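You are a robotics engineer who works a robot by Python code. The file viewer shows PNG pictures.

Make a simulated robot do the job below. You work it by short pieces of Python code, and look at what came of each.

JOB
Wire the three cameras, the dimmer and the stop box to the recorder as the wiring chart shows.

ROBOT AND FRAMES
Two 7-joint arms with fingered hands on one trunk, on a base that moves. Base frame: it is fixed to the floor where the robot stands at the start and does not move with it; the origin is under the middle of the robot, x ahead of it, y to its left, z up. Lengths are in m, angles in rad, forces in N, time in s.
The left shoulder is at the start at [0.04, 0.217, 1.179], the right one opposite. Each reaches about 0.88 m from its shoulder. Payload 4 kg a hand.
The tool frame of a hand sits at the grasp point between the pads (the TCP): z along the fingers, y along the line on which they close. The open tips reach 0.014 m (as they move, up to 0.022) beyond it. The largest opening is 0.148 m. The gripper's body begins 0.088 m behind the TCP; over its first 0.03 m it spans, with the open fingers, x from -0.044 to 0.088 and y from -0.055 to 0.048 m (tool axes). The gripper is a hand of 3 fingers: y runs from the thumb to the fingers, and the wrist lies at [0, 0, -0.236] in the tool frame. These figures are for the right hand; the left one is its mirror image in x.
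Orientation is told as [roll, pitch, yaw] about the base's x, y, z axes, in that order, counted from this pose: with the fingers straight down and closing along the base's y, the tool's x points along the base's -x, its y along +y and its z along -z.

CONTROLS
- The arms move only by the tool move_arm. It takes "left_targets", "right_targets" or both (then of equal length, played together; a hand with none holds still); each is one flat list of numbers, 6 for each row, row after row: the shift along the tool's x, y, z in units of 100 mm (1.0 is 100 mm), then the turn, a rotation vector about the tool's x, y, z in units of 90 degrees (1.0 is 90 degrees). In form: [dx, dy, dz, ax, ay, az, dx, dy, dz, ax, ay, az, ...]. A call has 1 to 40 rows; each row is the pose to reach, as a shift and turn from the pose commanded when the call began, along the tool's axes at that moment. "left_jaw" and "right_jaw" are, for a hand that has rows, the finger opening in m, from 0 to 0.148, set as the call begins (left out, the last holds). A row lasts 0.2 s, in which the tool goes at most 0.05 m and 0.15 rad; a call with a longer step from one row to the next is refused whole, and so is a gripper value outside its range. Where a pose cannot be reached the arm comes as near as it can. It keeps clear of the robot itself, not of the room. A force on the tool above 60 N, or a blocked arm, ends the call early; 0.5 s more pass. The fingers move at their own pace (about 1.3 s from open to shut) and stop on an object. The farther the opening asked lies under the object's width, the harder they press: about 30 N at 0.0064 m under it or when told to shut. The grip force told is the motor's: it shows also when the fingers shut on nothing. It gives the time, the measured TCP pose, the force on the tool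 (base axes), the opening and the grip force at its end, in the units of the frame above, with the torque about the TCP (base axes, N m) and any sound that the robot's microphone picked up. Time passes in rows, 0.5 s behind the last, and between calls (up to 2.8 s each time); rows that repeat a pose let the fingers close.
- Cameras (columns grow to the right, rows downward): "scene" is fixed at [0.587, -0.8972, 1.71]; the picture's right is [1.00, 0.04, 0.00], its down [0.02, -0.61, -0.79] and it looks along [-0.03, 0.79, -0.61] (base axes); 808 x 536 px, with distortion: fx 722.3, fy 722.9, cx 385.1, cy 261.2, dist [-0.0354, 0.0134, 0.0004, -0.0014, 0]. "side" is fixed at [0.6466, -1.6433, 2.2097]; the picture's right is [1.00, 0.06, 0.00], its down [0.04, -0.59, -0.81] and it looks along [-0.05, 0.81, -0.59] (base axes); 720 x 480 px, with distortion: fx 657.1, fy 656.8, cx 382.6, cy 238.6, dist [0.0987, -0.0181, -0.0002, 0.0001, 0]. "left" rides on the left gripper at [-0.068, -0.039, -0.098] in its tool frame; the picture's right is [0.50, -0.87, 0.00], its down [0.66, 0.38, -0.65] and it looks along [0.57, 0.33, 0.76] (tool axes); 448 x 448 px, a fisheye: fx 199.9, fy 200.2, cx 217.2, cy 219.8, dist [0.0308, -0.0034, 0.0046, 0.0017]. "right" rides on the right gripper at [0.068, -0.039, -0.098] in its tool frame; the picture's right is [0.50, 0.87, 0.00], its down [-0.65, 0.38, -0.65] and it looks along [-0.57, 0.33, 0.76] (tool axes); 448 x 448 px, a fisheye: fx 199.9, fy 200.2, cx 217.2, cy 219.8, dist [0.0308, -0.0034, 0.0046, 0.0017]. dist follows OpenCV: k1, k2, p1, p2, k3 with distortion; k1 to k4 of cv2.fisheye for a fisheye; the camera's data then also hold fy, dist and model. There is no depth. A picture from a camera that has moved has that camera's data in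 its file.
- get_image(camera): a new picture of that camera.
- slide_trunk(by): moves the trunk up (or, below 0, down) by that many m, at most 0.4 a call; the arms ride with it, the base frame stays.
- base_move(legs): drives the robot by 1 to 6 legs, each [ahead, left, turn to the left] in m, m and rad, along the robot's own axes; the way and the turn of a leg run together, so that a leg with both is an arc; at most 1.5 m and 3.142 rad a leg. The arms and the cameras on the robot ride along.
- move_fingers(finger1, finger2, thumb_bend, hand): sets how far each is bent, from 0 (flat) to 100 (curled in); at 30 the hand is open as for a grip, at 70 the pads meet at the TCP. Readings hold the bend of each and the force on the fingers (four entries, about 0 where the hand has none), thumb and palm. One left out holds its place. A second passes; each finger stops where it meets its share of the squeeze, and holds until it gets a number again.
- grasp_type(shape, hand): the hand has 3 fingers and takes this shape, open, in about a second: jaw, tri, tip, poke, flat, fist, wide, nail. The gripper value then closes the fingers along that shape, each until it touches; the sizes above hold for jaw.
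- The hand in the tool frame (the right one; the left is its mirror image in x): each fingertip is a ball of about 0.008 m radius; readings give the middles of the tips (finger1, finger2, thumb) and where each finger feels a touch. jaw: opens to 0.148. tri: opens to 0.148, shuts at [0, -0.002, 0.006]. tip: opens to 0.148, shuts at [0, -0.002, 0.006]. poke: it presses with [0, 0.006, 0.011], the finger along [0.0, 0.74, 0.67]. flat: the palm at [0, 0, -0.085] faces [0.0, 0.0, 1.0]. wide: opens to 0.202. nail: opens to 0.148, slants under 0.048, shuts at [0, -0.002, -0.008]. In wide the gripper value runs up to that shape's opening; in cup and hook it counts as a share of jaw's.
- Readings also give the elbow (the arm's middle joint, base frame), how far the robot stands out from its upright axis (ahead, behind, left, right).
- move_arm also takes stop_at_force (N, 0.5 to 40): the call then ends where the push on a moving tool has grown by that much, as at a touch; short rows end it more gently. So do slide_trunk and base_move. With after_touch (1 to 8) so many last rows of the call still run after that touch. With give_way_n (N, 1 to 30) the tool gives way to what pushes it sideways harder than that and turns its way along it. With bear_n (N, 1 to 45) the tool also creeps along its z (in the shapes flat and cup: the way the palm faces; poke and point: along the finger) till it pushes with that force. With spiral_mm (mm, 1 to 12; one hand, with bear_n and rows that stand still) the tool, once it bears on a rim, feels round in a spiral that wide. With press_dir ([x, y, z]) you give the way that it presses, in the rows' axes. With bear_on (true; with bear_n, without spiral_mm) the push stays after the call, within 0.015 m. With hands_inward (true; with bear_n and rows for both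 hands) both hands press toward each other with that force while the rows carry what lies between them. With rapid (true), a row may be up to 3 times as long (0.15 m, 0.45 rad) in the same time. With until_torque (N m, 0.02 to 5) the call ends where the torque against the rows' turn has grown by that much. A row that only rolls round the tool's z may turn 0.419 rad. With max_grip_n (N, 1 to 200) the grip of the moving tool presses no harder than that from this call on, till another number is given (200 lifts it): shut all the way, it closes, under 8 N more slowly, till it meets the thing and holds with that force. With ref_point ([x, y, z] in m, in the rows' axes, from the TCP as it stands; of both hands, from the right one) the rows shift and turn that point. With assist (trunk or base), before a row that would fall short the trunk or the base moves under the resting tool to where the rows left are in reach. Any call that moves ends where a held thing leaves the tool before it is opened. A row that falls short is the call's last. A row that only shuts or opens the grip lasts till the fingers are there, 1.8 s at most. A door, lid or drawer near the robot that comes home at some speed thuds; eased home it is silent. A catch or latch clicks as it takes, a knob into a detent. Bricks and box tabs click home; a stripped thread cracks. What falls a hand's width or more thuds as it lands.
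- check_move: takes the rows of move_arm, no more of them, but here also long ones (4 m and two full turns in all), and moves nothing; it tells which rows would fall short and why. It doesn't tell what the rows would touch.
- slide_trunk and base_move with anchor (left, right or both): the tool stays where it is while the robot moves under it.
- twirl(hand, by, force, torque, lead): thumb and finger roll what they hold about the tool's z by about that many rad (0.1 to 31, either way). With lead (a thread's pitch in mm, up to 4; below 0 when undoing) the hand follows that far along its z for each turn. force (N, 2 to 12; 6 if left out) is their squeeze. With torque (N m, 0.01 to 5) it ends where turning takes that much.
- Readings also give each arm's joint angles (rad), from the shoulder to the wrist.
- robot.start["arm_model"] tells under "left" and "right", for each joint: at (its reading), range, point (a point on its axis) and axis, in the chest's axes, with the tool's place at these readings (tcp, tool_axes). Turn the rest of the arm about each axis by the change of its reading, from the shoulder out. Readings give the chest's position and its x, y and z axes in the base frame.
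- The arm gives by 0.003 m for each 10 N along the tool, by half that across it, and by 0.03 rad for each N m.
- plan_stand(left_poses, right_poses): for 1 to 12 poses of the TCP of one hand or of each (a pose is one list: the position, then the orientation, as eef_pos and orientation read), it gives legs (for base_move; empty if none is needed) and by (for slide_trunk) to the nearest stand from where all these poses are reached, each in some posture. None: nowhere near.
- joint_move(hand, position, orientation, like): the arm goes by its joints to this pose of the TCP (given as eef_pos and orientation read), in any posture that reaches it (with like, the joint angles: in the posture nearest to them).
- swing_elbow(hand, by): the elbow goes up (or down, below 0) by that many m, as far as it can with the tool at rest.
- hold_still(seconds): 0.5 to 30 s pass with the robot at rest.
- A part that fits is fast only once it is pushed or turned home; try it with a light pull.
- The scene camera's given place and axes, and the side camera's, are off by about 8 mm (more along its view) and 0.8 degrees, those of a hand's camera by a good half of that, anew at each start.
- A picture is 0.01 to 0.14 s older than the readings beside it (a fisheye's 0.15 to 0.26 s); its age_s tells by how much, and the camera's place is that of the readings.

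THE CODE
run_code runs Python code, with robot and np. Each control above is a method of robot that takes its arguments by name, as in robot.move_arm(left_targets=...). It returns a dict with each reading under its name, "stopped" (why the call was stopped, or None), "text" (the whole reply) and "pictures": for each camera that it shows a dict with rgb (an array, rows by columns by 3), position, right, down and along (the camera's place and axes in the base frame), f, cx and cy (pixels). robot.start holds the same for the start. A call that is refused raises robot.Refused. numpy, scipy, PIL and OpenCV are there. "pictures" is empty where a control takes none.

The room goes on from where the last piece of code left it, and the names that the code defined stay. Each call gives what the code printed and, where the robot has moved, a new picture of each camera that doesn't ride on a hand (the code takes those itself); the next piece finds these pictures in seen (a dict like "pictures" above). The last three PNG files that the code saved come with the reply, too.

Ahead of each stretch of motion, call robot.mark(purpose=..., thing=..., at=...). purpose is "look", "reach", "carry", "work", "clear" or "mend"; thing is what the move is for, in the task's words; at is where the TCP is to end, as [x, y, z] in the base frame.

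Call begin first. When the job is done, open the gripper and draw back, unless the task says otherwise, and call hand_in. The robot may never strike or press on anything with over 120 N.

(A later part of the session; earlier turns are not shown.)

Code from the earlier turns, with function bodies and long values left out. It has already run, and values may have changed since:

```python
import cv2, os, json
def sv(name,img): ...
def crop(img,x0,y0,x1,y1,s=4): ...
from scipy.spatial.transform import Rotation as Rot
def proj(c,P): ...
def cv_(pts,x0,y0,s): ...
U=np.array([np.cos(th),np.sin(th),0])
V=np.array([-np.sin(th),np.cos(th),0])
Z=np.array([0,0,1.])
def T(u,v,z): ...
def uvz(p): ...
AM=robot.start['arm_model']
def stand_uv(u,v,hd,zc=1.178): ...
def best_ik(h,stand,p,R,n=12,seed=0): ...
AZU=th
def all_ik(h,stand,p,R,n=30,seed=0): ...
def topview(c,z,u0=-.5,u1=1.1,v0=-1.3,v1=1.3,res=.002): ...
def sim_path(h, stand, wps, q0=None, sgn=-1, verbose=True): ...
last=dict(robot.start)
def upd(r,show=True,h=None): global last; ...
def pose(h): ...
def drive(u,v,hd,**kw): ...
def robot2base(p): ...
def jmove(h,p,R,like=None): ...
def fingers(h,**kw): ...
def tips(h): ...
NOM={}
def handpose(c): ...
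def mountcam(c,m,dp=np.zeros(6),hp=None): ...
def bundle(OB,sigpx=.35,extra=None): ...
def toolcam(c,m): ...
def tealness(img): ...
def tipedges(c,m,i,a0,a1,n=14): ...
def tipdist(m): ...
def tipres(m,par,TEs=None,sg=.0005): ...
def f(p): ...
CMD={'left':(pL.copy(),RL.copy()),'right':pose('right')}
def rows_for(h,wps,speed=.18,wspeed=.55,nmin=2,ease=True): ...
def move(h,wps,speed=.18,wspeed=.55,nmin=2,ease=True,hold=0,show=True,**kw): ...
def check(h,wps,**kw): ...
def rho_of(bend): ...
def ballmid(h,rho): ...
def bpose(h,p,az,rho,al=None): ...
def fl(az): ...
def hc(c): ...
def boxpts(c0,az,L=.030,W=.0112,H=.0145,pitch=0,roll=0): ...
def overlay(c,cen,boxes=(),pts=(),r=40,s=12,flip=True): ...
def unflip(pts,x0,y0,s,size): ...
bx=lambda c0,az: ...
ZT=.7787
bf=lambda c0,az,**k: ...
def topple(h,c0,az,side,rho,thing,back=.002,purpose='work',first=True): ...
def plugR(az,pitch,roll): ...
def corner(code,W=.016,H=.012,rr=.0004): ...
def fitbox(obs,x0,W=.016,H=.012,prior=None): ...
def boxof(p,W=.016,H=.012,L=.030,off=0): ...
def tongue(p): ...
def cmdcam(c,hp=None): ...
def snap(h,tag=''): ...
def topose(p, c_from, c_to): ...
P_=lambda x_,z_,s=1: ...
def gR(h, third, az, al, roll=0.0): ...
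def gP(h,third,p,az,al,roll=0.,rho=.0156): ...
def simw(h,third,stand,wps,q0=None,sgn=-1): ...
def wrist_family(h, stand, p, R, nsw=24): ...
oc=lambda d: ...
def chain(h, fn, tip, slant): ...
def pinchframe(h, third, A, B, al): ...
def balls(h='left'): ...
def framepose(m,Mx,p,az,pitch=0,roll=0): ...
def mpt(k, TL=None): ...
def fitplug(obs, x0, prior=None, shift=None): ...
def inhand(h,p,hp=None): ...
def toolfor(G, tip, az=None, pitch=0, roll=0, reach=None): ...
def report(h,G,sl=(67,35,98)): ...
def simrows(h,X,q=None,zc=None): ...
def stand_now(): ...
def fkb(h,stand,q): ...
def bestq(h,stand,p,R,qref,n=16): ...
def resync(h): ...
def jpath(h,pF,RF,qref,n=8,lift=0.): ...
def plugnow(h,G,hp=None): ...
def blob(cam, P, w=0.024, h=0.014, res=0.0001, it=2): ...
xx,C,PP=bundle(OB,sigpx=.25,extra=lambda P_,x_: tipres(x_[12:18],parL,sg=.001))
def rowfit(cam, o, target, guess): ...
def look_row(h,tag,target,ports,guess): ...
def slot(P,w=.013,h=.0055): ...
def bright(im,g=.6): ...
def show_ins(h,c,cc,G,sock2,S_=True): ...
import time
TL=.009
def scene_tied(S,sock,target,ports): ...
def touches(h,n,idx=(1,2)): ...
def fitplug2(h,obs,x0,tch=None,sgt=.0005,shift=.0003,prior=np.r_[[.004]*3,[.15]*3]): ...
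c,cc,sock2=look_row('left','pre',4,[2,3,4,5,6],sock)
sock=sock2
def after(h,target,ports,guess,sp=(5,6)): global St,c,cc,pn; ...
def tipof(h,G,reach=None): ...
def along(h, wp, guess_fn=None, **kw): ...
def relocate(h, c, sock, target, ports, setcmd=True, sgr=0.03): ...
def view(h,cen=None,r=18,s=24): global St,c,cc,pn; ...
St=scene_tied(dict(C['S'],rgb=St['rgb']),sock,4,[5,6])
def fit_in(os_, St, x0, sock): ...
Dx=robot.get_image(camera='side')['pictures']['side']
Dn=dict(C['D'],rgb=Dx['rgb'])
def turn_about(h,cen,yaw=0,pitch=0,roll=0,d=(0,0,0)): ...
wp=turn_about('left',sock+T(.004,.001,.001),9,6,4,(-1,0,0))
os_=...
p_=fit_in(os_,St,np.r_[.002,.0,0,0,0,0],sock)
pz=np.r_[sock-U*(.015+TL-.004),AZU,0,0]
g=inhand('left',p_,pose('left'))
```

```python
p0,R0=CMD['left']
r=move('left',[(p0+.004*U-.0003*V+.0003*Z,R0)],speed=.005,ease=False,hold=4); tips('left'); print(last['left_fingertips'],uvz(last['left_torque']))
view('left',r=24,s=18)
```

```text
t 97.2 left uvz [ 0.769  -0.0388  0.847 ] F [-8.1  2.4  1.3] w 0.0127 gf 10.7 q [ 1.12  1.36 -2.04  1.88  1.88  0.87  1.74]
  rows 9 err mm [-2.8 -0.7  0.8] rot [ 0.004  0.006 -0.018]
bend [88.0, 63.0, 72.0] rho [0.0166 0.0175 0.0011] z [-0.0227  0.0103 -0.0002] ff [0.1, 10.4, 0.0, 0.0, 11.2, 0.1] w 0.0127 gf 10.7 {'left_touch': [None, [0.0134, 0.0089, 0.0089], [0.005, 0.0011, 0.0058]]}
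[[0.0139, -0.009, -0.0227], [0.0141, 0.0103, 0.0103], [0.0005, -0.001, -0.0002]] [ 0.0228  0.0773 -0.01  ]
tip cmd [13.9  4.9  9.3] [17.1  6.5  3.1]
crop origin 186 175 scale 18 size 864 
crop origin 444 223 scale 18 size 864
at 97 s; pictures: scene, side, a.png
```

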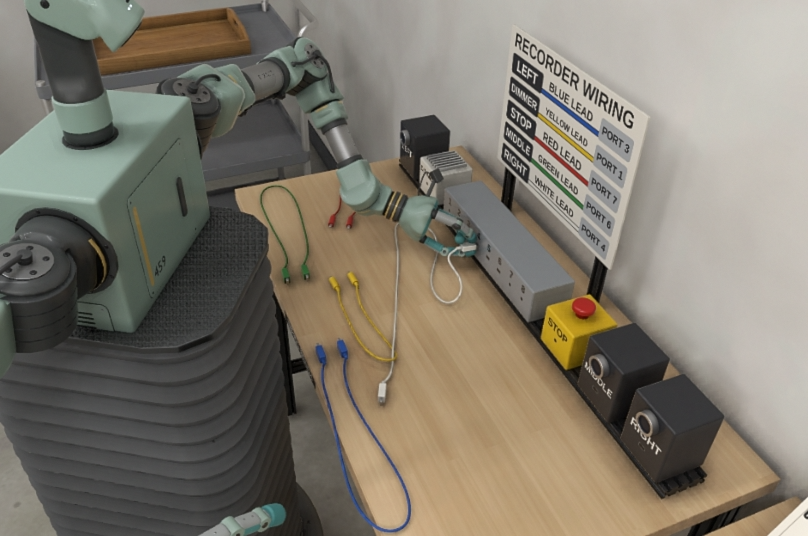

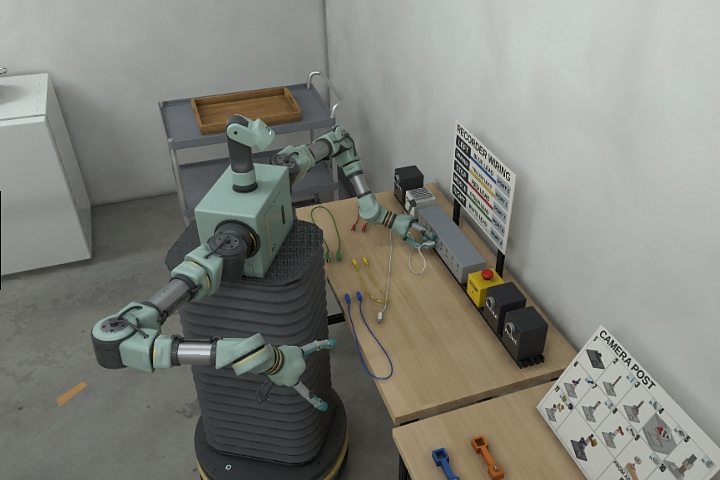

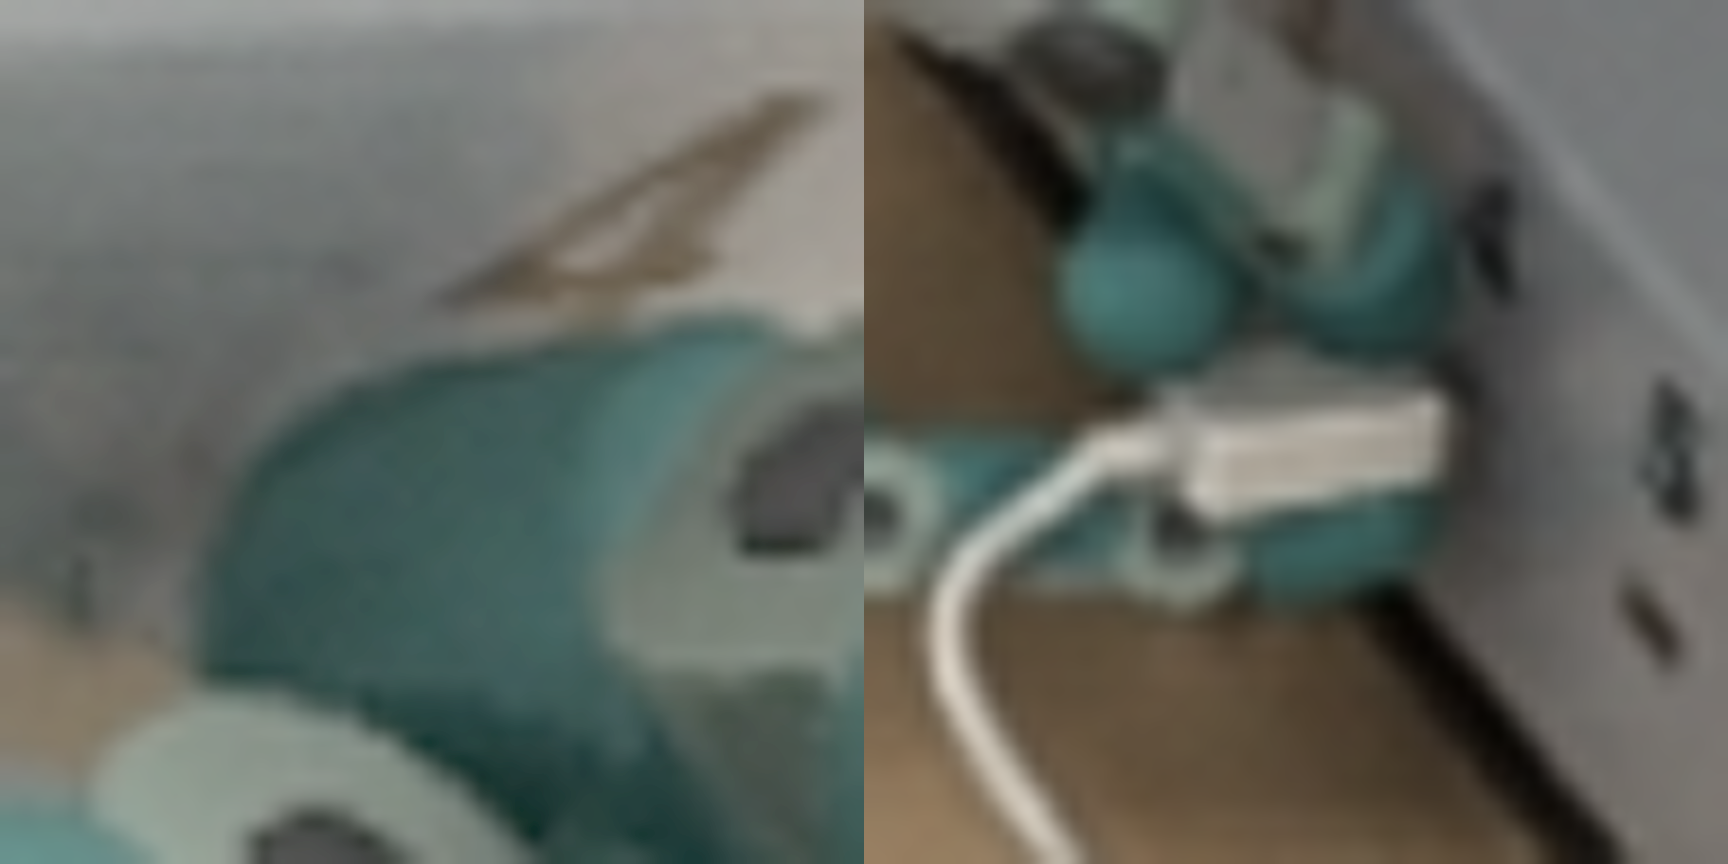

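```python
p0,R0=CMD['left']
r=move('left',[(p0-.006*U+.0008*V+.0003*Z,R0)],speed=.008,ease=False,hold=3); tips('left'); print(uvz(last['left_torque']))
r=fingers('left',finger2=68,thumb_bend=71.5); print(uvz(last['left_contact_force']),last['left_fingertips'])
view('left',r=24,s=18)
```

```text
t 98.7 left uvz [ 0.7667 -0.0386  0.8463] F [-0.1  0.2 -1. ] w 0.013 gf 9.7 q [ 1.11  1.37 -2.04  1.89  1.88  0.89  1.73]
  rows 7 err mm [ 0.9 -1.3 -0.2] rot [ 0.005  0.002 -0.012]
bend [88.0, 63.0, 73.0] rho [0.0166 0.0186 0.0008] z [-0.0227  0.0103  0.0001] ff [0.0, 9.9, 0.0, 0.0, 9.1, 0.1] w 0.013 gf 9.7 {'left_touch': [None, [0.0138, 0.0069, 0.0086], [0.0037, 0.0025, 0.0078]]}
[ 0.0052 -0.0132 -0.01  ]
bend [89.0, 64.0, 76.0] rho [0.0171 0.0184 0.0032] z [-0.0239  0.0072  0.0023] ff [0.1, 4.8, 0.0, 0.0, 6.1, 0.1] w 0.0159 gf 5.3 {'left_touch': [None, [0.0129, 0.0093, 0.0066], [0.0039, 0.0017, 0.0041]]}
[-0.4935  0.8698  0.6   ] [[0.0129, -0.0113, -0.0239], [0.0151, 0.0105, 0.0072], [-0.0009, -0.0031, 0.0023]]
tip cmd [7.9 5.7 9.6] [17.1  6.5  3.1]
crop origin 186 175 scale 18 size 864 
crop origin 444 223 scale 18 size 864
at 100 s; pictures: scene, side, a.png
```

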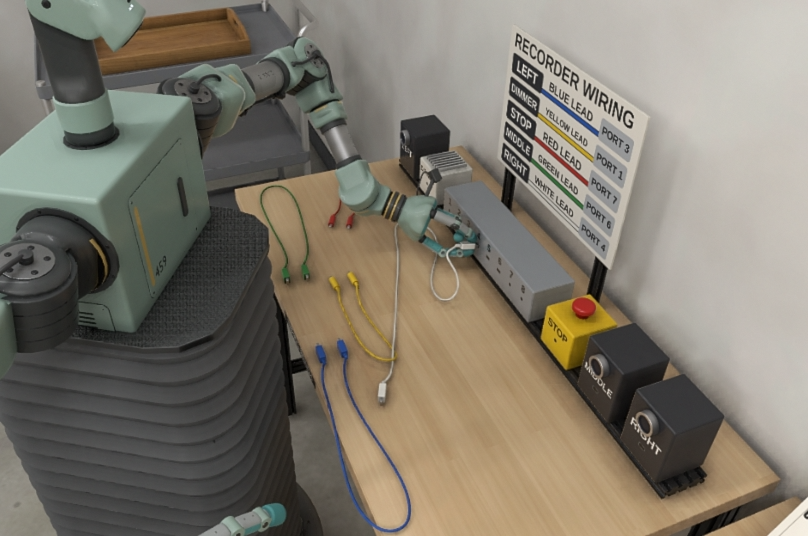

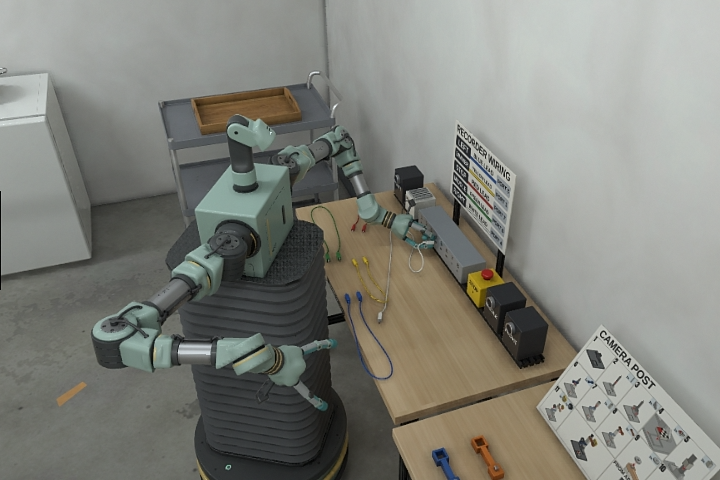

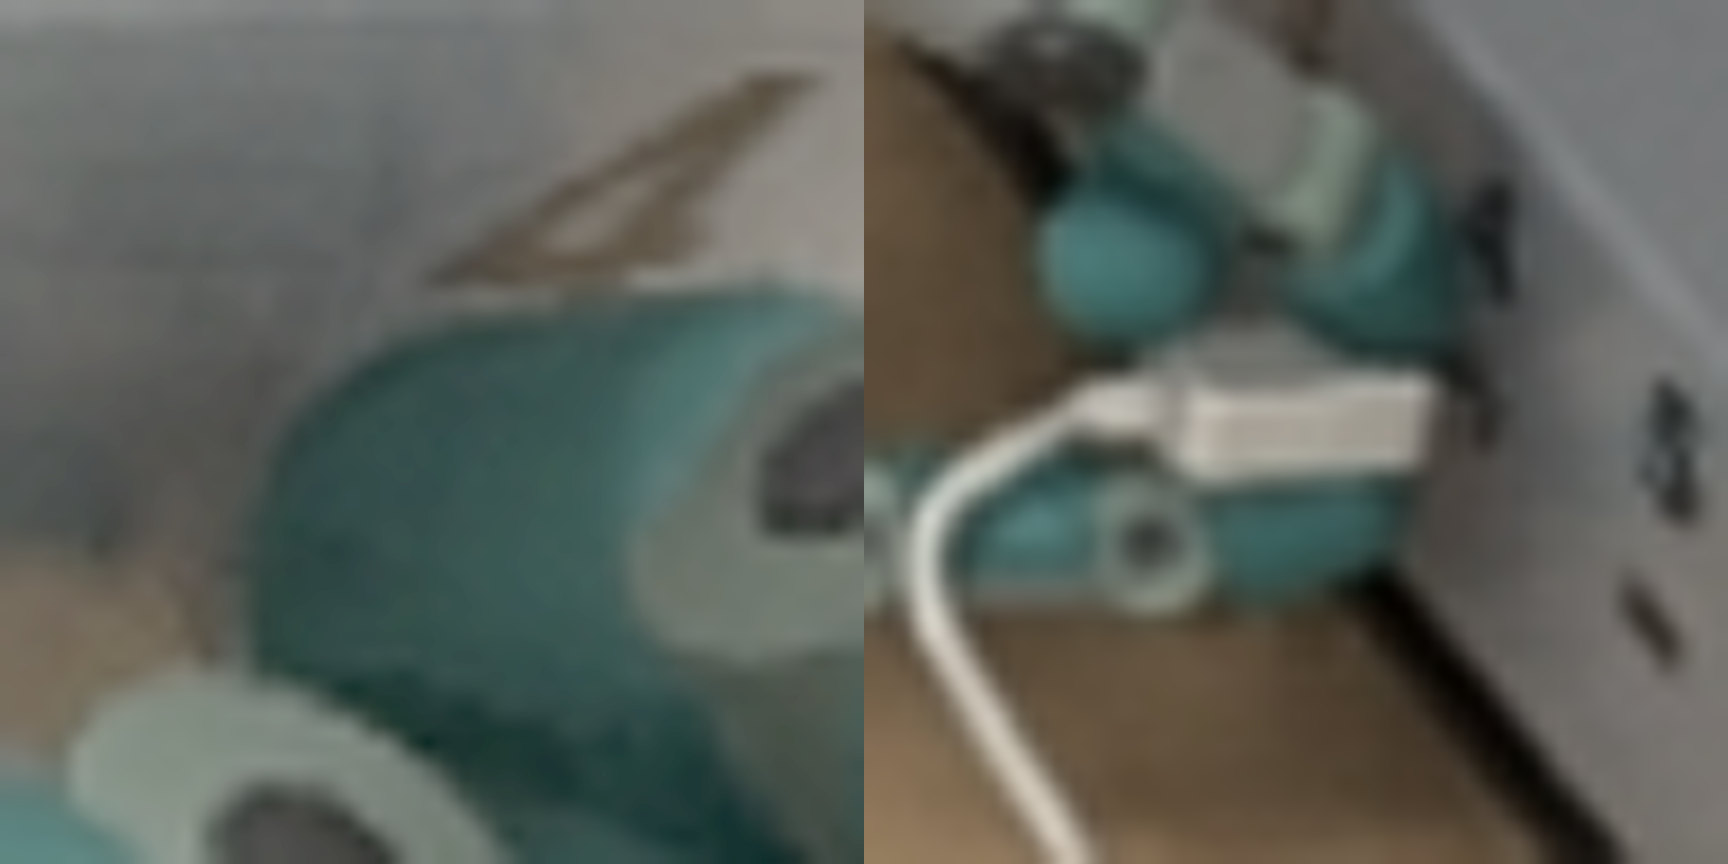

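```python
os_=cv_({'rLt':(1148-864,345),'rRt':(1190-864,398),'rRb':(1188-864,480),'fRt':(1435-864,380),'fRb':(1422-864,468)},444,223,18)
p_=fit_in(os_,St,np.r_[.002,.0,0,0,0,0],sock)
pa,Ra=pose('left'); t=np.array(last['left_fingertips'])
for nme,fn,i,s in(('thumb','th',2,60),('f2','f2',1,45),('f1','f1',0,98)):
    print(nme,(np.array([uvz(pa+Ra@x-sock) for x in chain('left',fn,t[i],s)])*1000).round(0).tolist())
print('touch',[(uvz(pa+Ra@x-sock)*1000).round(1) for x in touches('left',1)])
print('axes',[uvz(Ra[:,i]).round(2) for i in range(3)],'wrist',uvz(pa-.236*Ra[:,2]),'palm',uvz(pa-.1*Ra[:,2]))
sv('b.png',cv2.resize(c['rgb'],None,fx=2,fy=2,interpolation=cv2.INTER_CUBIC))
sv('c.png',crop(St['rgb'],390,180,510,320,7))
```

```text
depth 2.0 yaw -6.3 pitch -7.1 roll -8.0 rms 1.05 sd 0.9 [2.6 2.  2.2]
thumb [[-9.0, 7.0, 17.0], [-20.0, 5.0, 34.0], [-44.0, 11.0, 57.0], [-81.0, 40.0, 69.0]]
f2 [[-16.0, 2.0, -6.0], [-34.0, 8.0, -13.0], [-65.0, 20.0, -16.0], [-96.0, 50.0, 6.0]]
f1 [[-38.0, 10.0, 23.0], [-25.0, 26.0, 22.0], [-20.0, 59.0, 23.0], [-54.0, 91.0, 37.0]]
touch [array([-14.5,   4.4,  -2.4]), array([-11.3,   7.3,   8.9])]
axes [array([-0.64, -0.61, -0.46]), array([ 0.09,  0.54, -0.84]), array([ 0.76, -0.58, -0.29])] wrist [0.5866 0.0986 0.9142] palm [0.6903 0.0197 0.8753]
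at 100 s; pictures: b.png, c.png
```

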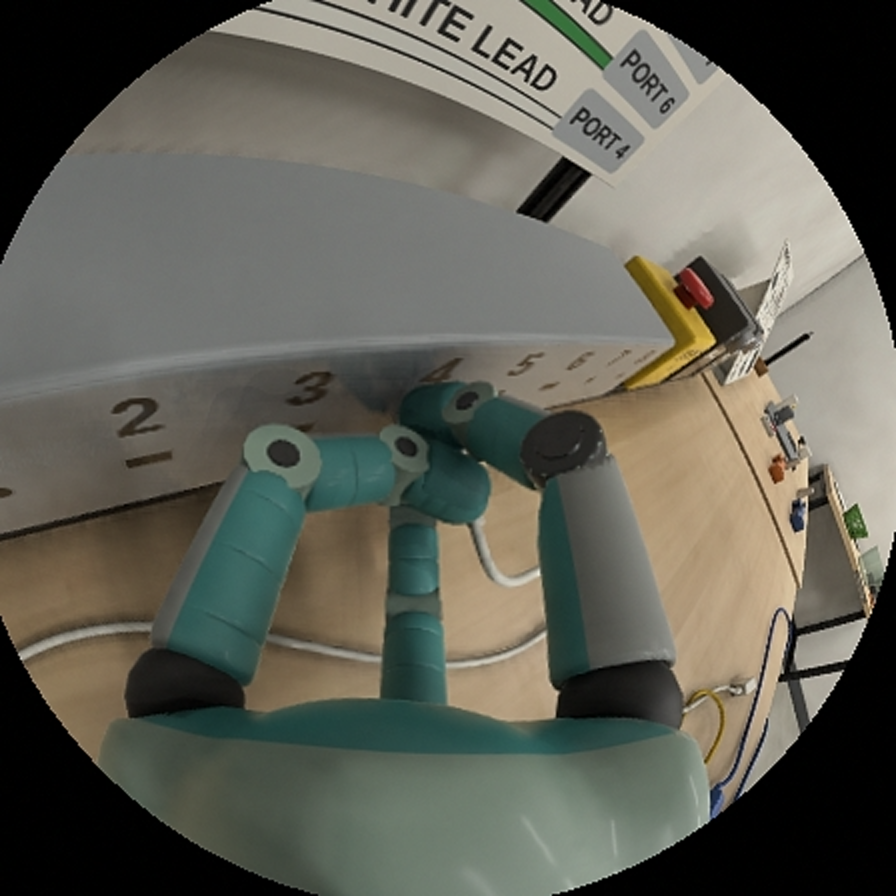

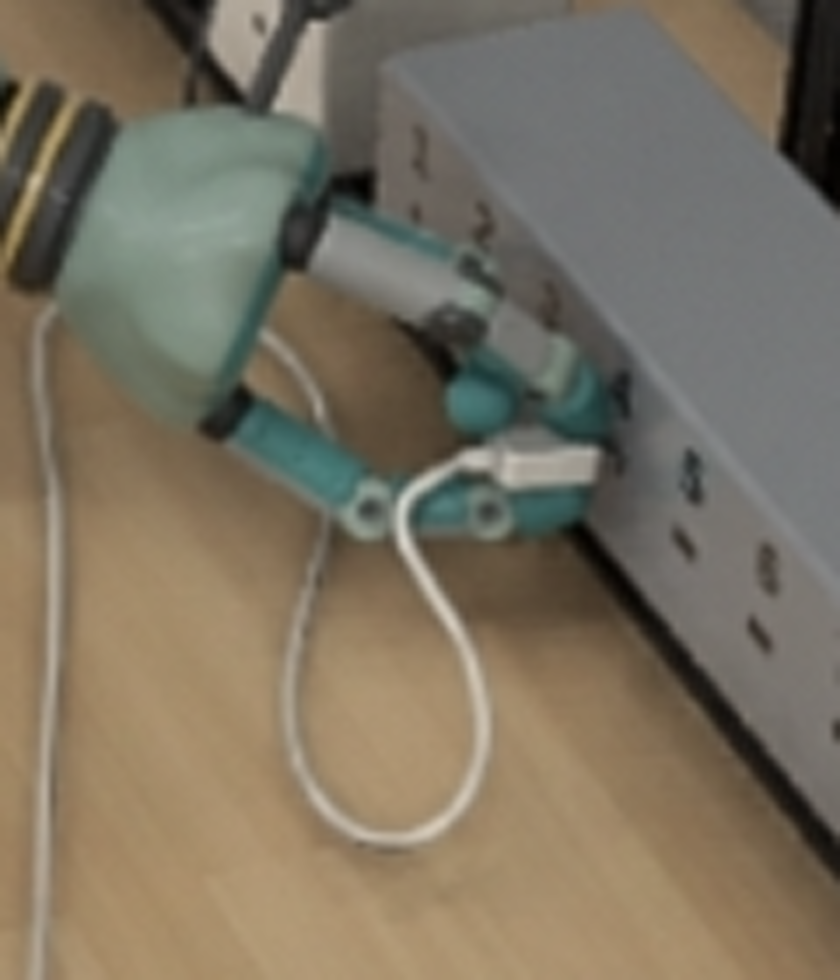

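```python
wp=turn_about('left',sock,3,11,7,(3.5,-.7,0)); print(uvz(wp[0]-CMD['left'][0])*1000)
print(check('left',[wp]))
r=move('left',[wp],speed=.005,wspeed=.14,ease=False,hold=4); tips('left'); print(last['left_fingertips'],uvz(last['left_torque']))
view('left',r=24,s=18)
```

```text
[ 0.4436 -3.2102 -1.3418]
every row is in reach
left fingertips at the last pose, as now bent (base frame): [[0.693, 0.255, 0.847], [0.722, 0.264, 0.826], [0.721, 0.268, 0.847]]
t 103.7 left uvz [ 0.7683 -0.041   0.8458] F [-0.3  0.5 -0.9] w 0.0164 gf 5.1 q [ 1.03  1.29 -2.02  1.91  1.85  1.19  1.37]
  rows 13 err mm [ 2.  -0.5  0.6] rot [-0.002 -0.005 -0.009]
bend [90.0, 65.0, 71.0] rho [0.0177 0.0203 0.0018] z [-0.0278  0.0013 -0.0003] ff [0.0, 5.2, 0.0, 0.0, 5.1, 0.1] w 0.0164 gf 5.1 {'left_touch': [None, [0.0136, 0.0102, 0.0011], [0.0042, 0.0021, 0.0002]]}
[[0.0153, -0.0089, -0.0278], [0.0164, 0.012, 0.0013], [-0.0004, -0.0018, -0.0003]] [-0.0132 -0.0052 -0.03  ]
tip cmd [ 9.1  4.1 11.6] [20.  19.   6.6]
crop origin 186 177 scale 18 size 864 
crop origin 444 223 scale 18 size 864
at 104 s; pictures: scene, side, a.png
```

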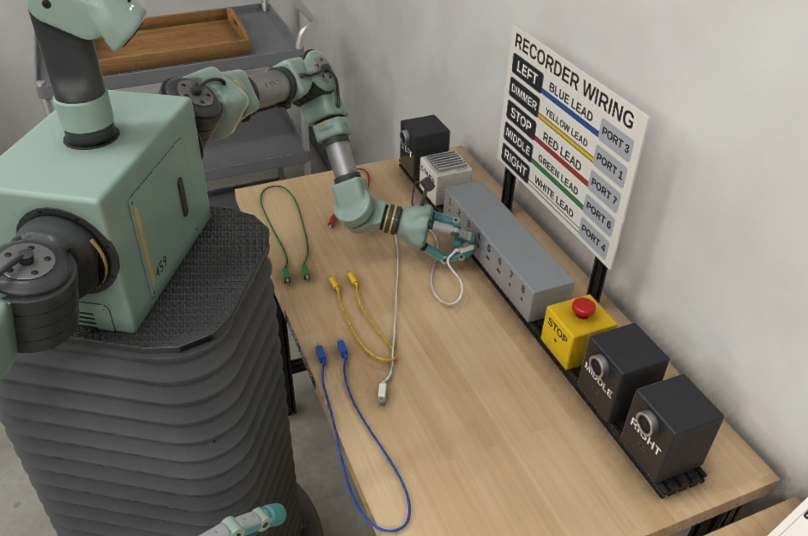

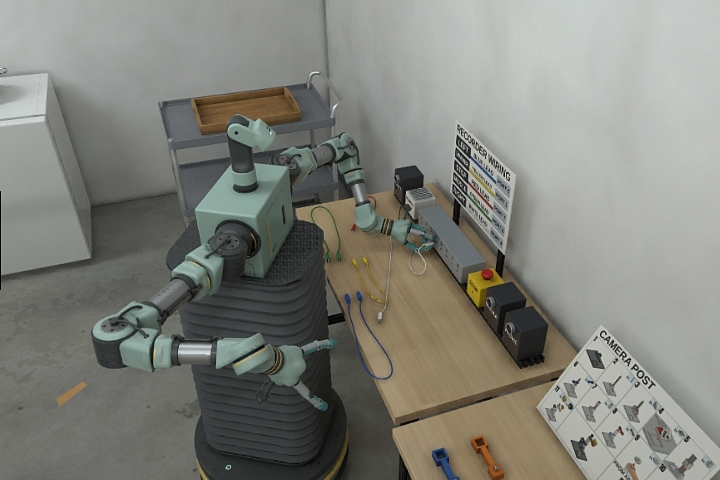

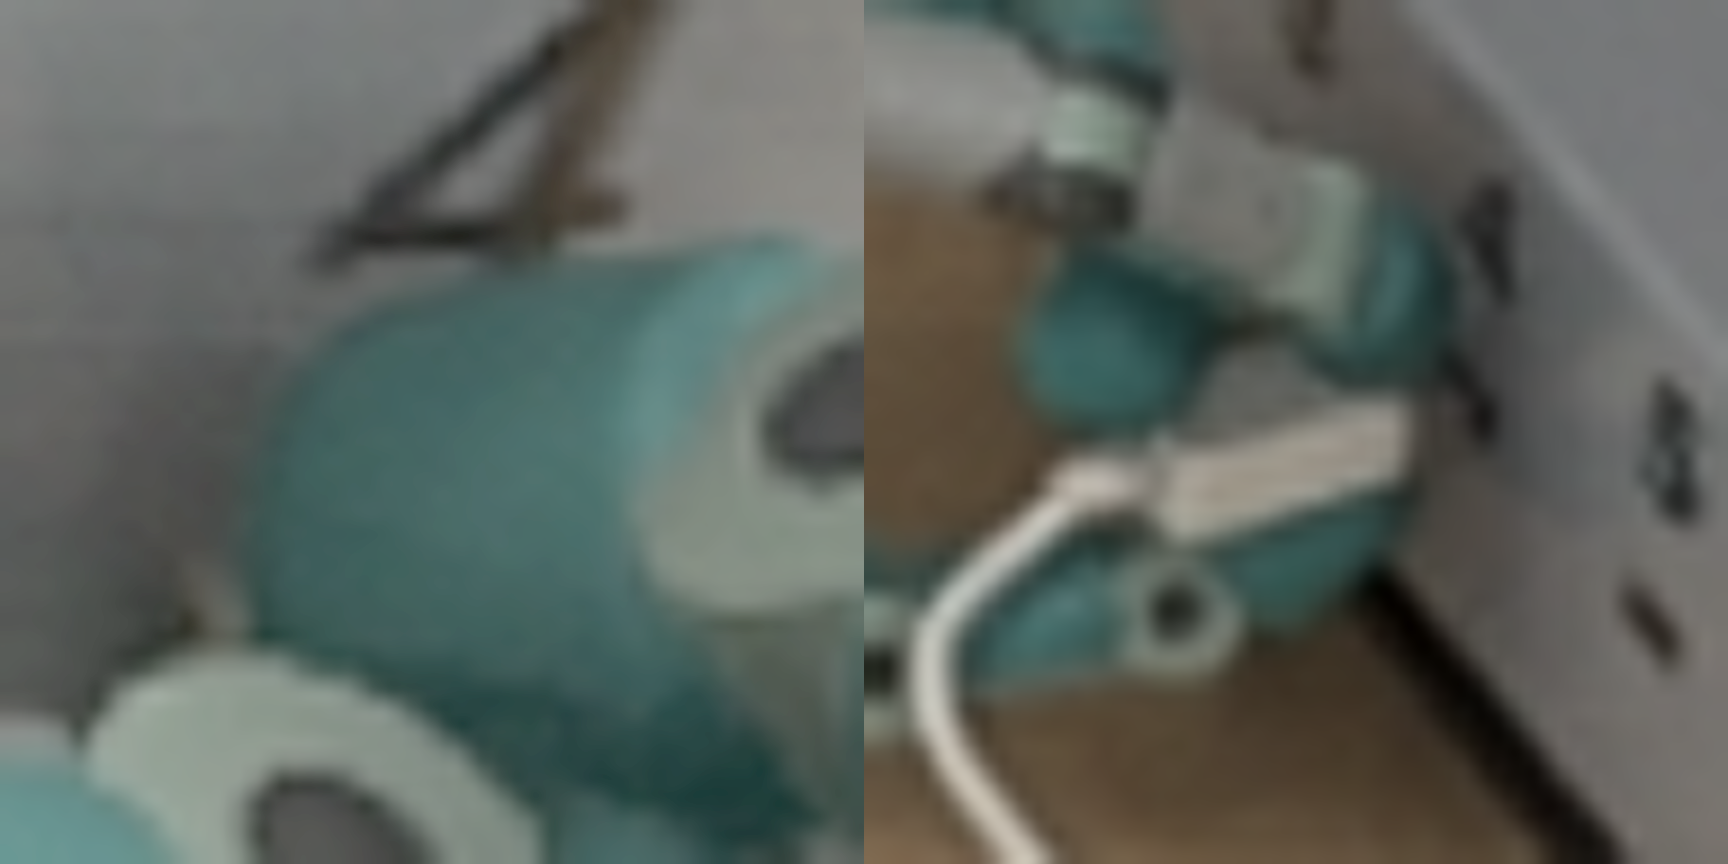

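```python
print(np.array(AM['left']['range']).round(2).tolist()); print(np.array(AM['right']['range']).round(2).tolist())
def A1R(az,al=45,roll=0,pitch=0):
    # tool axes for the finger1+finger2 pinch, thumb ahead; roll (deg) about the plug's axis, + leans the hand to the right
    a=np.radians(al); e=np.array([np.cos(a),0,np.sin(a)]); z=np.array([np.sin(a),0,-np.cos(a)]); y=-e
    return plugR(AZU+np.radians(az),np.radians(pitch),np.radians(roll))@np.c_[np.cross(y,z),y,z]
MID=np.array([0,.007,.008])
def A1pose(p,az,al=45,roll=0,pitch=0):
    R=A1R(az,al,roll,pitch); return np.array(p)-R@MID,R
def best(h,stand,p,R,n=14):
    out=all_ik(h,stand,p,R,n); res={}
    for m,q in out:
        k=int(np.sign(q[5]))
        if k not in res: res[k]=(round(m,2),q.round(2).tolist())
    return res
t0=time.time()
for (v,hd) in [(-.15,-.148),(-.15,.41),(-.3,.41),(-.3,.7),(-.45,.41),(-.45,.7),(-.45,1.0)]:
    st=stand_uv(.11,v,hd)
    print(v,hd,'ins',best('left',st,*A1pose(sock-.037*U,0,45,83)))
print(time.time()-t0)
```

```text
[[-1.15, 2.97], [-0.4, 2.57], [-2.57, 2.57], [0.03, 2.51], [-2.86, 2.86], [-2.86, 2.86], [-3.0, 3.0]]
[[-1.15, 2.97], [-0.4, 2.57], [-2.57, 2.57], [0.03, 2.51], [-2.86, 2.86], [-2.86, 2.86], [-3.0, 3.0]]
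-0.15 -0.148 ins {1: (np.float64(0.59), [0.33, 0.26, -0.49, 1.5, 1.19, 2.27, -0.83]), -1: (np.float64(0.07), [0.48, 0.43, -0.85, 1.5, 0.41, -2.79, -1.75])}
-0.15 0.41 ins {1: (np.float64(0.27), [0.9, -0.13, -1.51, 0.85, 1.89, 2.27, -0.38]), -1: (np.float64(0.27), [0.87, -0.13, -1.44, 0.85, 0.28, -2.23, -1.94])}
-0.3 0.41 ins {-1: (np.float64(0.67), [0.82, 0.28, -1.38, 1.27, 0.23, -2.2, -2.02]), 1: (np.float64(0.6), [0.89, 0.28, -1.52, 1.27, 1.9, 2.27, -0.39])}
-0.3 0.7 ins {1: (np.float64(0.32), [0.91, -0.09, -1.54, 0.9, 2.04, 1.87, -0.19]), -1: (np.float64(0.32), [0.92, -0.09, -1.55, 0.9, 0.11, -1.87, -2.13])}
-0.45 0.41 ins {-1: (np.float64(0.93), [0.83, 0.6, -1.42, 1.38, 0.17, -1.93, -2.06]), 1: (np.float64(0.85), [0.51, 0.45, -0.77, 1.38, 1.83, 1.6, -0.34])}
-0.45 0.7 ins {1: (np.float64(0.62), [0.97, 0.22, -1.57, 1.04, 2.19, 1.66, -0.03]), -1: (np.float64(0.62), [0.99, 0.22, -1.63, 1.04, 0.11, -1.68, -2.13])}
-0.45 1.0 ins {1: (np.float64(0.1), [0.97, -0.3, -1.56, 0.38, 2.21, 1.16, 0.26]), -1: (np.float64(0.1), [0.99, -0.3, -1.68, 0.38, -0.19, -1.18, -2.22])}
5.4513466358184814
at 104 s; pictures: none, as the robot has not moved
```

```python
os_=cv_({'rRt':(1160-864,465),'rRb':(1172-864,545),'fRt':(1410-864,400),'fRb':(1405-864,480)},444,223,18)
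pa,Ra=CMD['left']; tc=touches('left',1); print([(uvz(pa+Ra@x-sock)*1000).round(1) for x in tc])
x0=np.r_[sock+T(-.025,.002,-.001),AZU-.08,.1,0]
p_=fitplug2('left',[(St,os_,.35)],x0,tc,prior=np.r_[[.004,.002,.003],[.12,.15,.12]])
G=inhand('left',p_); print([((t-G[0])@G[1]*1000).round(1) for t in tc]); report('left',G,sl=(65,55,100))
sv('a.png',np.hstack([overlay(St,sock-.02*U,[boxof(p_),tongue(p_),slot(sock)],r=20,s=22,flip=False),overlay(St,sock-.02*U,[],r=20,s=22,flip=False)]))
st=stand_now()
def showq(h,st,q):
    t,Rt,pts,axs=fkb(h,st,np.array(q)); print('   ',[uvz(x).round(3).tolist() for x in pts[2:]],'ax5',uvz(axs[4]).round(2),'ax6',uvz(axs[5]).round(2))
showq('left',st,last['left_joint angles']); showq('left',st,[0.33,0.26,-0.49,1.5,1.19,2.27,-0.83])
for az in(-40,-20,0,20):
    cen=T(.66,-.05,ZT+.009); Rp=plugR(AZU+np.radians(az),0,np.pi/2); R=Rp@G[1].T; p=cen-R@G[0]
    print(az,'down',best('left',st,p,R,8)); print('    pick',best('left',st,*A1pose(cen-.022*Rp[:,0],az,45,-7),8))
```

```text
[array([-16.1,   7. ,  -4.7]), array([-13.9,   7.7,   7.5])]
centre [ 0.7538 -0.0477  0.8339] tip [ 0.7777 -0.0493  0.8362] az -3.9 pitch 5.4 roll -0.8 rms 0.38 sd [0.5 1.3 0.6] [2.7 2.2 3.5] shift []
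[array([ 7.9,  5.9, -5.9]), array([11.2,  6.6,  6. ])]
   thumb [[-1.0, 5.0, 13.0], [-12.0, -2.0, 29.0], [-37.0, -3.0, 50.0], [-78.0, 19.0, 63.0]]
   f2 [[-8.0, 4.0, -11.0], [-26.0, 7.0, -21.0], [-58.0, 14.0, -28.0], [-90.0, 37.0, 0.0]]
   f1 [[-32.0, 4.0, 15.0], [-21.0, 21.0, 18.0], [-17.0, 53.0, 26.0], [-57.0, 77.0, 40.0]]
   cam [-53.  65. 110.] palm [-88.  51.  39.] wrist [-205.  109.   78.] (fwd,left,up from the body front)
crop origin 448 227 scale 22 size 880 
crop origin 448 227 scale 22 size 880 
    [[0.333, 0.089, 1.168], [0.524, 0.251, 1.108], [0.553, 0.205, 1.031], [0.564, 0.075, 0.895], [0.61, 0.048, 0.884]] ax5 [-0.06  0.69  0.72] ax6 [-0.52 -0.19  0.83]
    [[0.299, 0.019, 1.083], [0.418, 0.007, 0.855], [0.476, -0.065, 0.837], [0.575, -0.224, 0.858], [0.614, -0.186, 0.853]] ax5 [-0.53  0.84 -0.11] ax6 [-0.81  0.16  0.57]
-40 down {1: (np.float64(0.32), [0.87, 1.17, -1.96, 2.19, 2.08, 1.6, -0.78]), -1: (np.float64(0.32), [-0.16, 1.02, -0.63, 2.19, -0.2, -1.19, 2.61])}
    pick {-1: (np.float64(0.33), [0.5, 1.49, -1.34, 2.18, 0.07, -0.59, -1.39]), 1: (np.float64(0.13), [1.47, 1.46, -2.39, 2.18, 2.73, 0.61, 1.69])}
-20 down {-1: (np.float64(0.33), [0.89, 0.97, -1.92, 2.19, 0.46, -2.19, -2.61]), 1: (np.float64(0.33), [0.42, 0.99, -1.31, 2.19, 2.03, 2.01, -1.21])}
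    pick {1: (np.float64(0.19), [1.28, 1.32, -2.24, 2.32, 2.63, 1.22, 1.72]), -1: (np.float64(0.19), [0.49, 1.36, -1.33, 2.32, 0.25, -1.19, -1.02])}
0 down {-1: (np.float64(0.44), [-0.07, 0.29, -0.29, 2.07, -0.23, -1.79, 2.44]), 1: (np.float64(0.39), [0.33, 0.75, -1.03, 2.08, 1.74, 2.47, -1.62])}
    pick {1: (np.float64(0.15), [1.19, 1.12, -2.12, 2.36, 2.6, 1.8, 1.73]), -1: (np.float64(0.15), [0.1, 1.04, -0.75, 2.36, 0.55, -1.8, -0.91])}
20 down {-1: (np.float64(0.42), [0.07, 0.01, -0.13, 1.88, -0.45, -1.9, 2.5]), 1: (np.float64(0.29), [0.2, 0.38, -0.57, 1.88, 1.36, 2.57, -1.98])}
    pick {1: (np.float64(0.22), [1.15, 0.94, -1.98, 2.29, 2.63, 2.25, 1.73]), -1: (np.float64(0.22), [0.02, 0.55, -0.38, 2.29, 0.6, -2.3, -0.93])}
at 104 s; pictures: a.png
```

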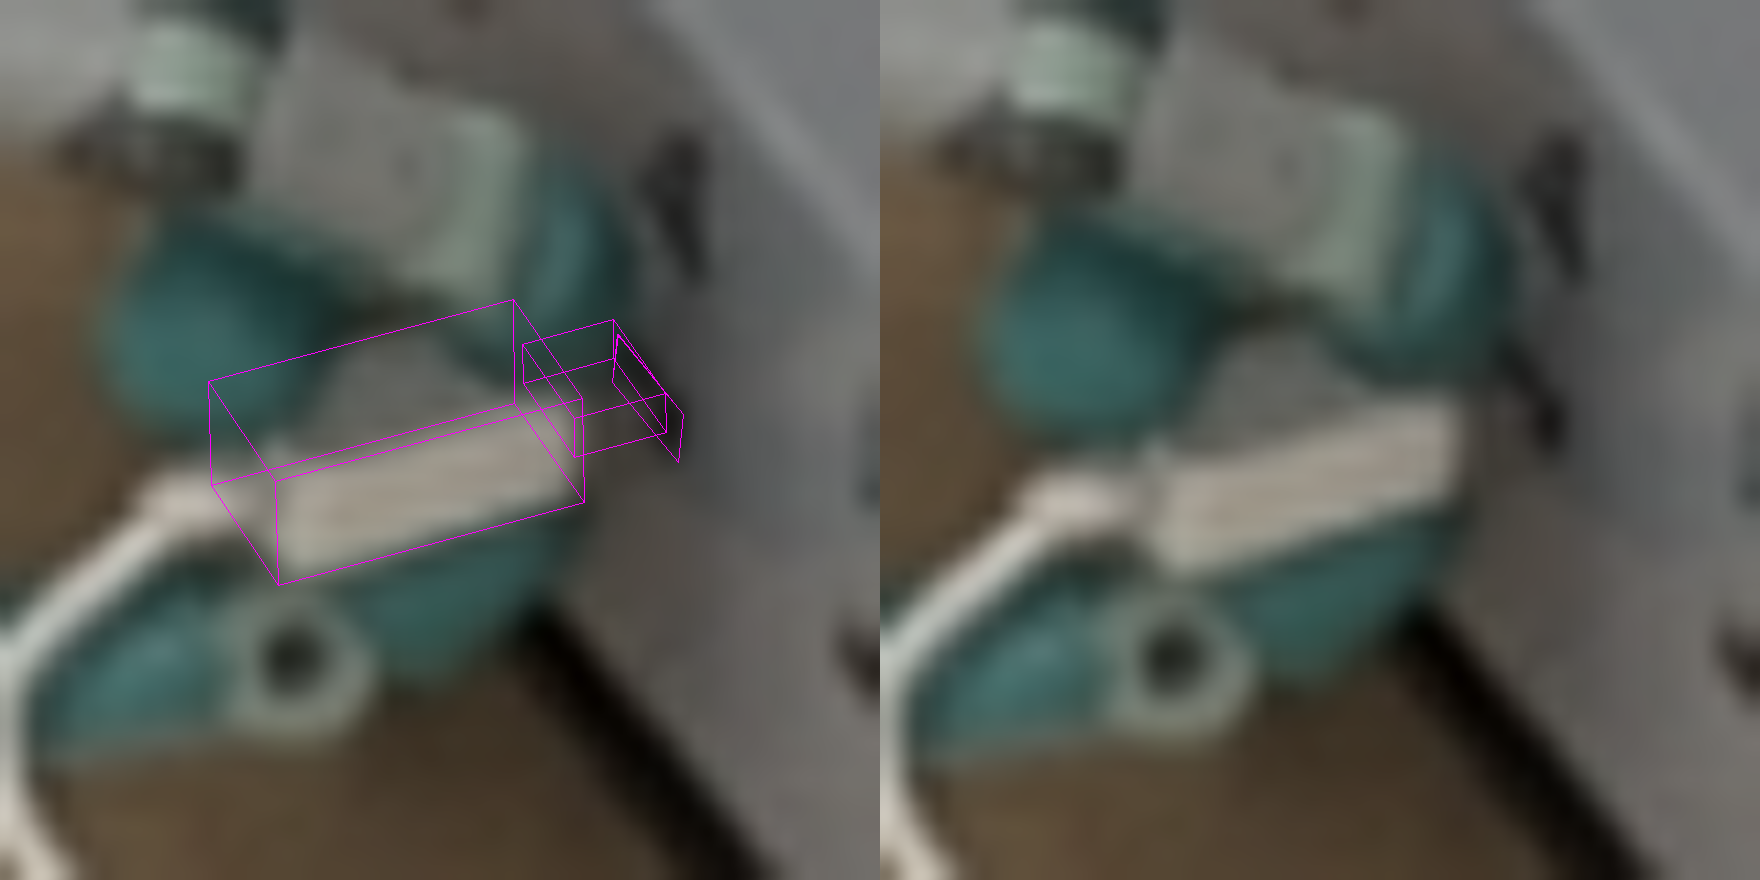

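```python
AL=55
def handpts(h,p,R,t=None,sl=(60,50,50)):
    # rough collision spheres of the hand: (centre, radius)
    t=np.array(last[h+'_fingertips']) if t is None else t; S_=[]
    for fn,i,s in(('th',2,sl[0]),('f2',1,sl[1]),('f1',0,sl[2])):
        for x,r in zip(chain(h,fn,t[i],s),(.0095,.011,.011,.014)): S_.append((p+R@x,r))
    S_+=[(p+R@np.array([0,0,-.11]),.047),(p+R@np.array([0,0,-.236]),.045),(p+R@NOM[h][0],.02)]
    return S_
def lowest(S_): return (np.array([x[2]-r-ZT for x,r in S_])*1000).round(0)
for (roll,pit) in((90,0),(70,-15),(60,-15),(50,-10)):
    Rp=plugR(AZU,np.radians(pit),np.radians(roll)); R=Rp@G[1].T; cen=T(.68,-.06,ZT+.014); p=cen-R@G[0]
    print(roll,pit,lowest(handpts('left',p,R,sl=(65,55,100))),best('left',stand_now(),p,R,6).get(1))
qr=np.array([1.,.9,-1.8,1.6,1.8,1.5,.3])
for (u,v,hd) in[(.11,-.35,.2),(.11,-.45,.2),(.05,-.35,.2),(.05,-.45,.2),(.05,-.45,.41),(0,-.3,.2)]:
    st=stand_uv(u,v,hd); print(u,v,hd)
    for nm,(p,R) in(('pick',A1pose(T(.66,-.06,ZT+.01),10,AL,-7)),('ins',A1pose(sock-.037*U,0,AL,83))):
        q=bestq('left',st,p,R,qr,6)
        if q is None: print('  ',nm,None); continue
        pts=fkb('left',st,q)[2]; print('  ',nm,q.round(2),'elbow',uvz(pts[3]).round(2),'wrist',uvz(pts[5]).round(2))
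```

```text
90 0 [10.  1. -0. 19.  9. 10. 17. 37.  8. 24. 56. 77. 22. 78. 59.] (np.float64(0.4), [0.43, 0.76, -1.09, 2.03, 1.82, 2.46, -1.58])
70 -15 [ 10.  10.  22.  54.   3.   5.  18.  53.  18.  29.  60.  94.  52. 142.  99.] (np.float64(0.22), [0.73, 0.99, -1.32, 2.15, 2.64, 2.07, -0.88])
60 -15 [ 12.  14.  30.  62.   1.   1.  12.  50.  20.  31.  60.  95.  54. 146. 111.] (np.float64(0.13), [0.69, 1.06, -1.28, 2.18, 2.73, 1.89, -0.65])
50 -10 [ 14.  19.  36.  65.  -0.  -3.   3.  41.  20.  31.  60.  91.  49. 133. 119.] (np.float64(0.23), [0.57, 1.1, -1.23, 2.21, 2.63, 1.75, -0.41])
0.11 -0.35 0.2
   pick [ 0.87  1.19 -1.66  2.12  2.59  1.39  1.63] elbow [0.38 0.15 1.07] wrist [ 0.46 -0.08  0.93]
   ins [ 0.93  0.74 -1.74  1.64  1.95  2.32 -0.19] elbow [0.46 0.02 1.  ] wrist [ 0.55 -0.19  0.85]
0.11 -0.45 0.2
   pick [ 1.12  1.38 -2.    1.99  2.59  1.03  1.93] elbow [0.34 0.08 1.13] wrist [ 0.46 -0.08  0.93]
   ins [ 0.86  0.95 -1.66  1.64  2.07  2.01  0.05] elbow [ 0.42 -0.01  1.02] wrist [ 0.55 -0.19  0.85]
0.05 -0.35 0.2
   pick [ 0.92  1.13 -1.6   1.93  2.75  1.23  1.6 ] elbow [0.34 0.13 1.07] wrist [ 0.46 -0.08  0.93]
   ins [ 0.92  0.67 -1.61  1.41  2.13  2.01 -0.06] elbow [0.41 0.   1.  ] wrist [ 0.55 -0.19  0.85]
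0.05 -0.45 0.2
   pick [ 1.2   1.29 -1.99  1.81  2.75  0.9   1.92] elbow [0.31 0.06 1.12] wrist [ 0.46 -0.08  0.93]
   ins [ 0.92  0.86 -1.65  1.4   2.23  1.78  0.16] elbow [ 0.39 -0.04  1.02] wrist [ 0.55 -0.19  0.85]
0.05 -0.45 0.41
   pick [ 1.37  0.98 -2.14  1.68  2.84  0.84  1.92] elbow [0.3  0.05 1.12] wrist [ 0.46 -0.08  0.93]
   ins [ 0.99  0.58 -1.66  1.2   2.27  1.6   0.16] elbow [ 0.35 -0.06  1.  ] wrist [ 0.55 -0.19  0.85]
0 -0.3 0.2
   pick [ 0.69  0.92 -1.15  1.78  2.83  1.26  1.26] elbow [0.3  0.14 1.  ] wrist [ 0.46 -0.08  0.93]
   ins [ 0.97  0.48 -1.58  1.12  2.23  1.84 -0.01] elbow [ 0.38 -0.01  0.99] wrist [ 0.55 -0.19  0.85]
at 104 s; pictures: none, as the robot has not moved
```

```python
Dx=robot.get_image(camera='side')['pictures']['side']; Dn=dict(C['D'],rgb=Dx['rgb'])
def drawarm(cam,h,cen,r,s):
    t,Rt,pts,axs=fkb(h,stand_now(),np.array(last[h+'_joint angles']))
    uv=proj(cam,cen(pts))[0]; x0,y0=int(uv[0])-r,int(uv[1])-r; im=crop(cam['rgb'],x0,y0,x0+2*r,y0+2*r,s).copy()
    g=lambda P:tuple(map(int,(proj(cam,P)[0]-[x0,y0]+.5)*s))
    for i,col in((4,(255,0,0)),(5,(0,0,255)),(6,(255,0,255))):
        cv2.line(im,g(pts[i]),g(pts[i]+.1*axs[i]),col,2); cv2.circle(im,g(pts[i]),5,col,-1)
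    return im
sv('a.png',np.hstack([drawarm(St,'left',lambda p:p[5],70,6),drawarm(Dn,'right',lambda p:p[5],70,6)]))
t,Rt,pts,axs=fkb('left',stand_now(),np.array(last['left_joint angles'])); print([uvz(x).round(3) for x in pts[3:]],[uvz(x).round(2) for x in axs[3:]],uvz(t))
qn=np.array([.85,.7,-1.5,1.5,.17,-1.8,-2.]);
for (u,v,hd) in[(.11,-.45,.2),(.11,-.45,.41),(.11,-.35,.2)]:
  st=stand_uv(u,v,hd)
  for qq in(qn,qr):
    q=bestq('left',st,*A1pose(sock-.037*U,0,AL,83),qq,6); t,Rt,pts,axs=fkb('left',st,q); print(q.round(2),[uvz(x).round(3).tolist() for x in pts[3:]],[uvz(x).round(2).tolist() for x in axs[4:]])
```

```text
[array([0.524, 0.251, 1.108]), array([0.553, 0.205, 1.031]), array([0.564, 0.075, 0.895]), array([0.61 , 0.048, 0.884])] [array([-0.63,  0.54, -0.56]), array([-0.06,  0.69,  0.72]), array([-0.52, -0.19,  0.83]), array([-0.85,  0.5 ,  0.19])] [ 0.7634 -0.0424  0.8501]
[ 0.71  0.95 -1.45  1.64  0.15 -1.94 -1.89] [[0.404, -0.007, 1.003], [0.461, -0.053, 0.945], [0.546, -0.194, 0.851], [0.591, -0.163, 0.847]] [[-0.45, 0.74, 0.49], [-0.88, 0.35, -0.32], [-0.82, -0.57, 0.07]]
[ 0.86  0.95 -1.66  1.64  2.07  2.01  0.05] [[0.422, -0.011, 1.022], [0.475, -0.056, 0.959], [0.546, -0.194, 0.851], [0.591, -0.163, 0.847]] [[-0.38, 0.73, 0.57], [-0.38, -0.22, 0.9], [-0.82, -0.57, 0.07]]
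[ 0.88  0.7  -1.56  1.48  0.07 -1.79 -2.02] [[0.375, -0.021, 0.99], [0.441, -0.062, 0.936], [0.546, -0.194, 0.851], [0.591, -0.163, 0.847]] [[-0.56, 0.7, 0.45], [-0.86, 0.3, -0.42], [-0.82, -0.57, 0.07]]
[ 0.94  0.7  -1.67  1.48  2.13  1.83  0.05] [[0.386, -0.022, 1.002], [0.449, -0.062, 0.946], [0.546, -0.194, 0.851], [0.591, -0.163, 0.847]] [[-0.52, 0.7, 0.5], [-0.39, -0.21, 0.9], [-0.82, -0.57, 0.07]]
[ 0.69  0.74 -1.36  1.64  0.21 -2.16 -1.94] [[0.423, 0.032, 0.961], [0.475, -0.03, 0.913], [0.546, -0.194, 0.851], [0.591, -0.163, 0.847]] [[-0.37, 0.87, 0.33], [-0.87, 0.33, -0.35], [-0.82, -0.57, 0.07]]
[ 0.93  0.74 -1.74  1.64  1.95  2.32 -0.19] [[0.462, 0.025, 1.004], [0.504, -0.036, 0.946], [0.546, -0.194, 0.851], [0.591, -0.163, 0.847]] [[-0.22, 0.84, 0.5], [-0.5, -0.05, 0.86], [-0.82, -0.57, 0.07]]
at 104 s; pictures: a.png
```

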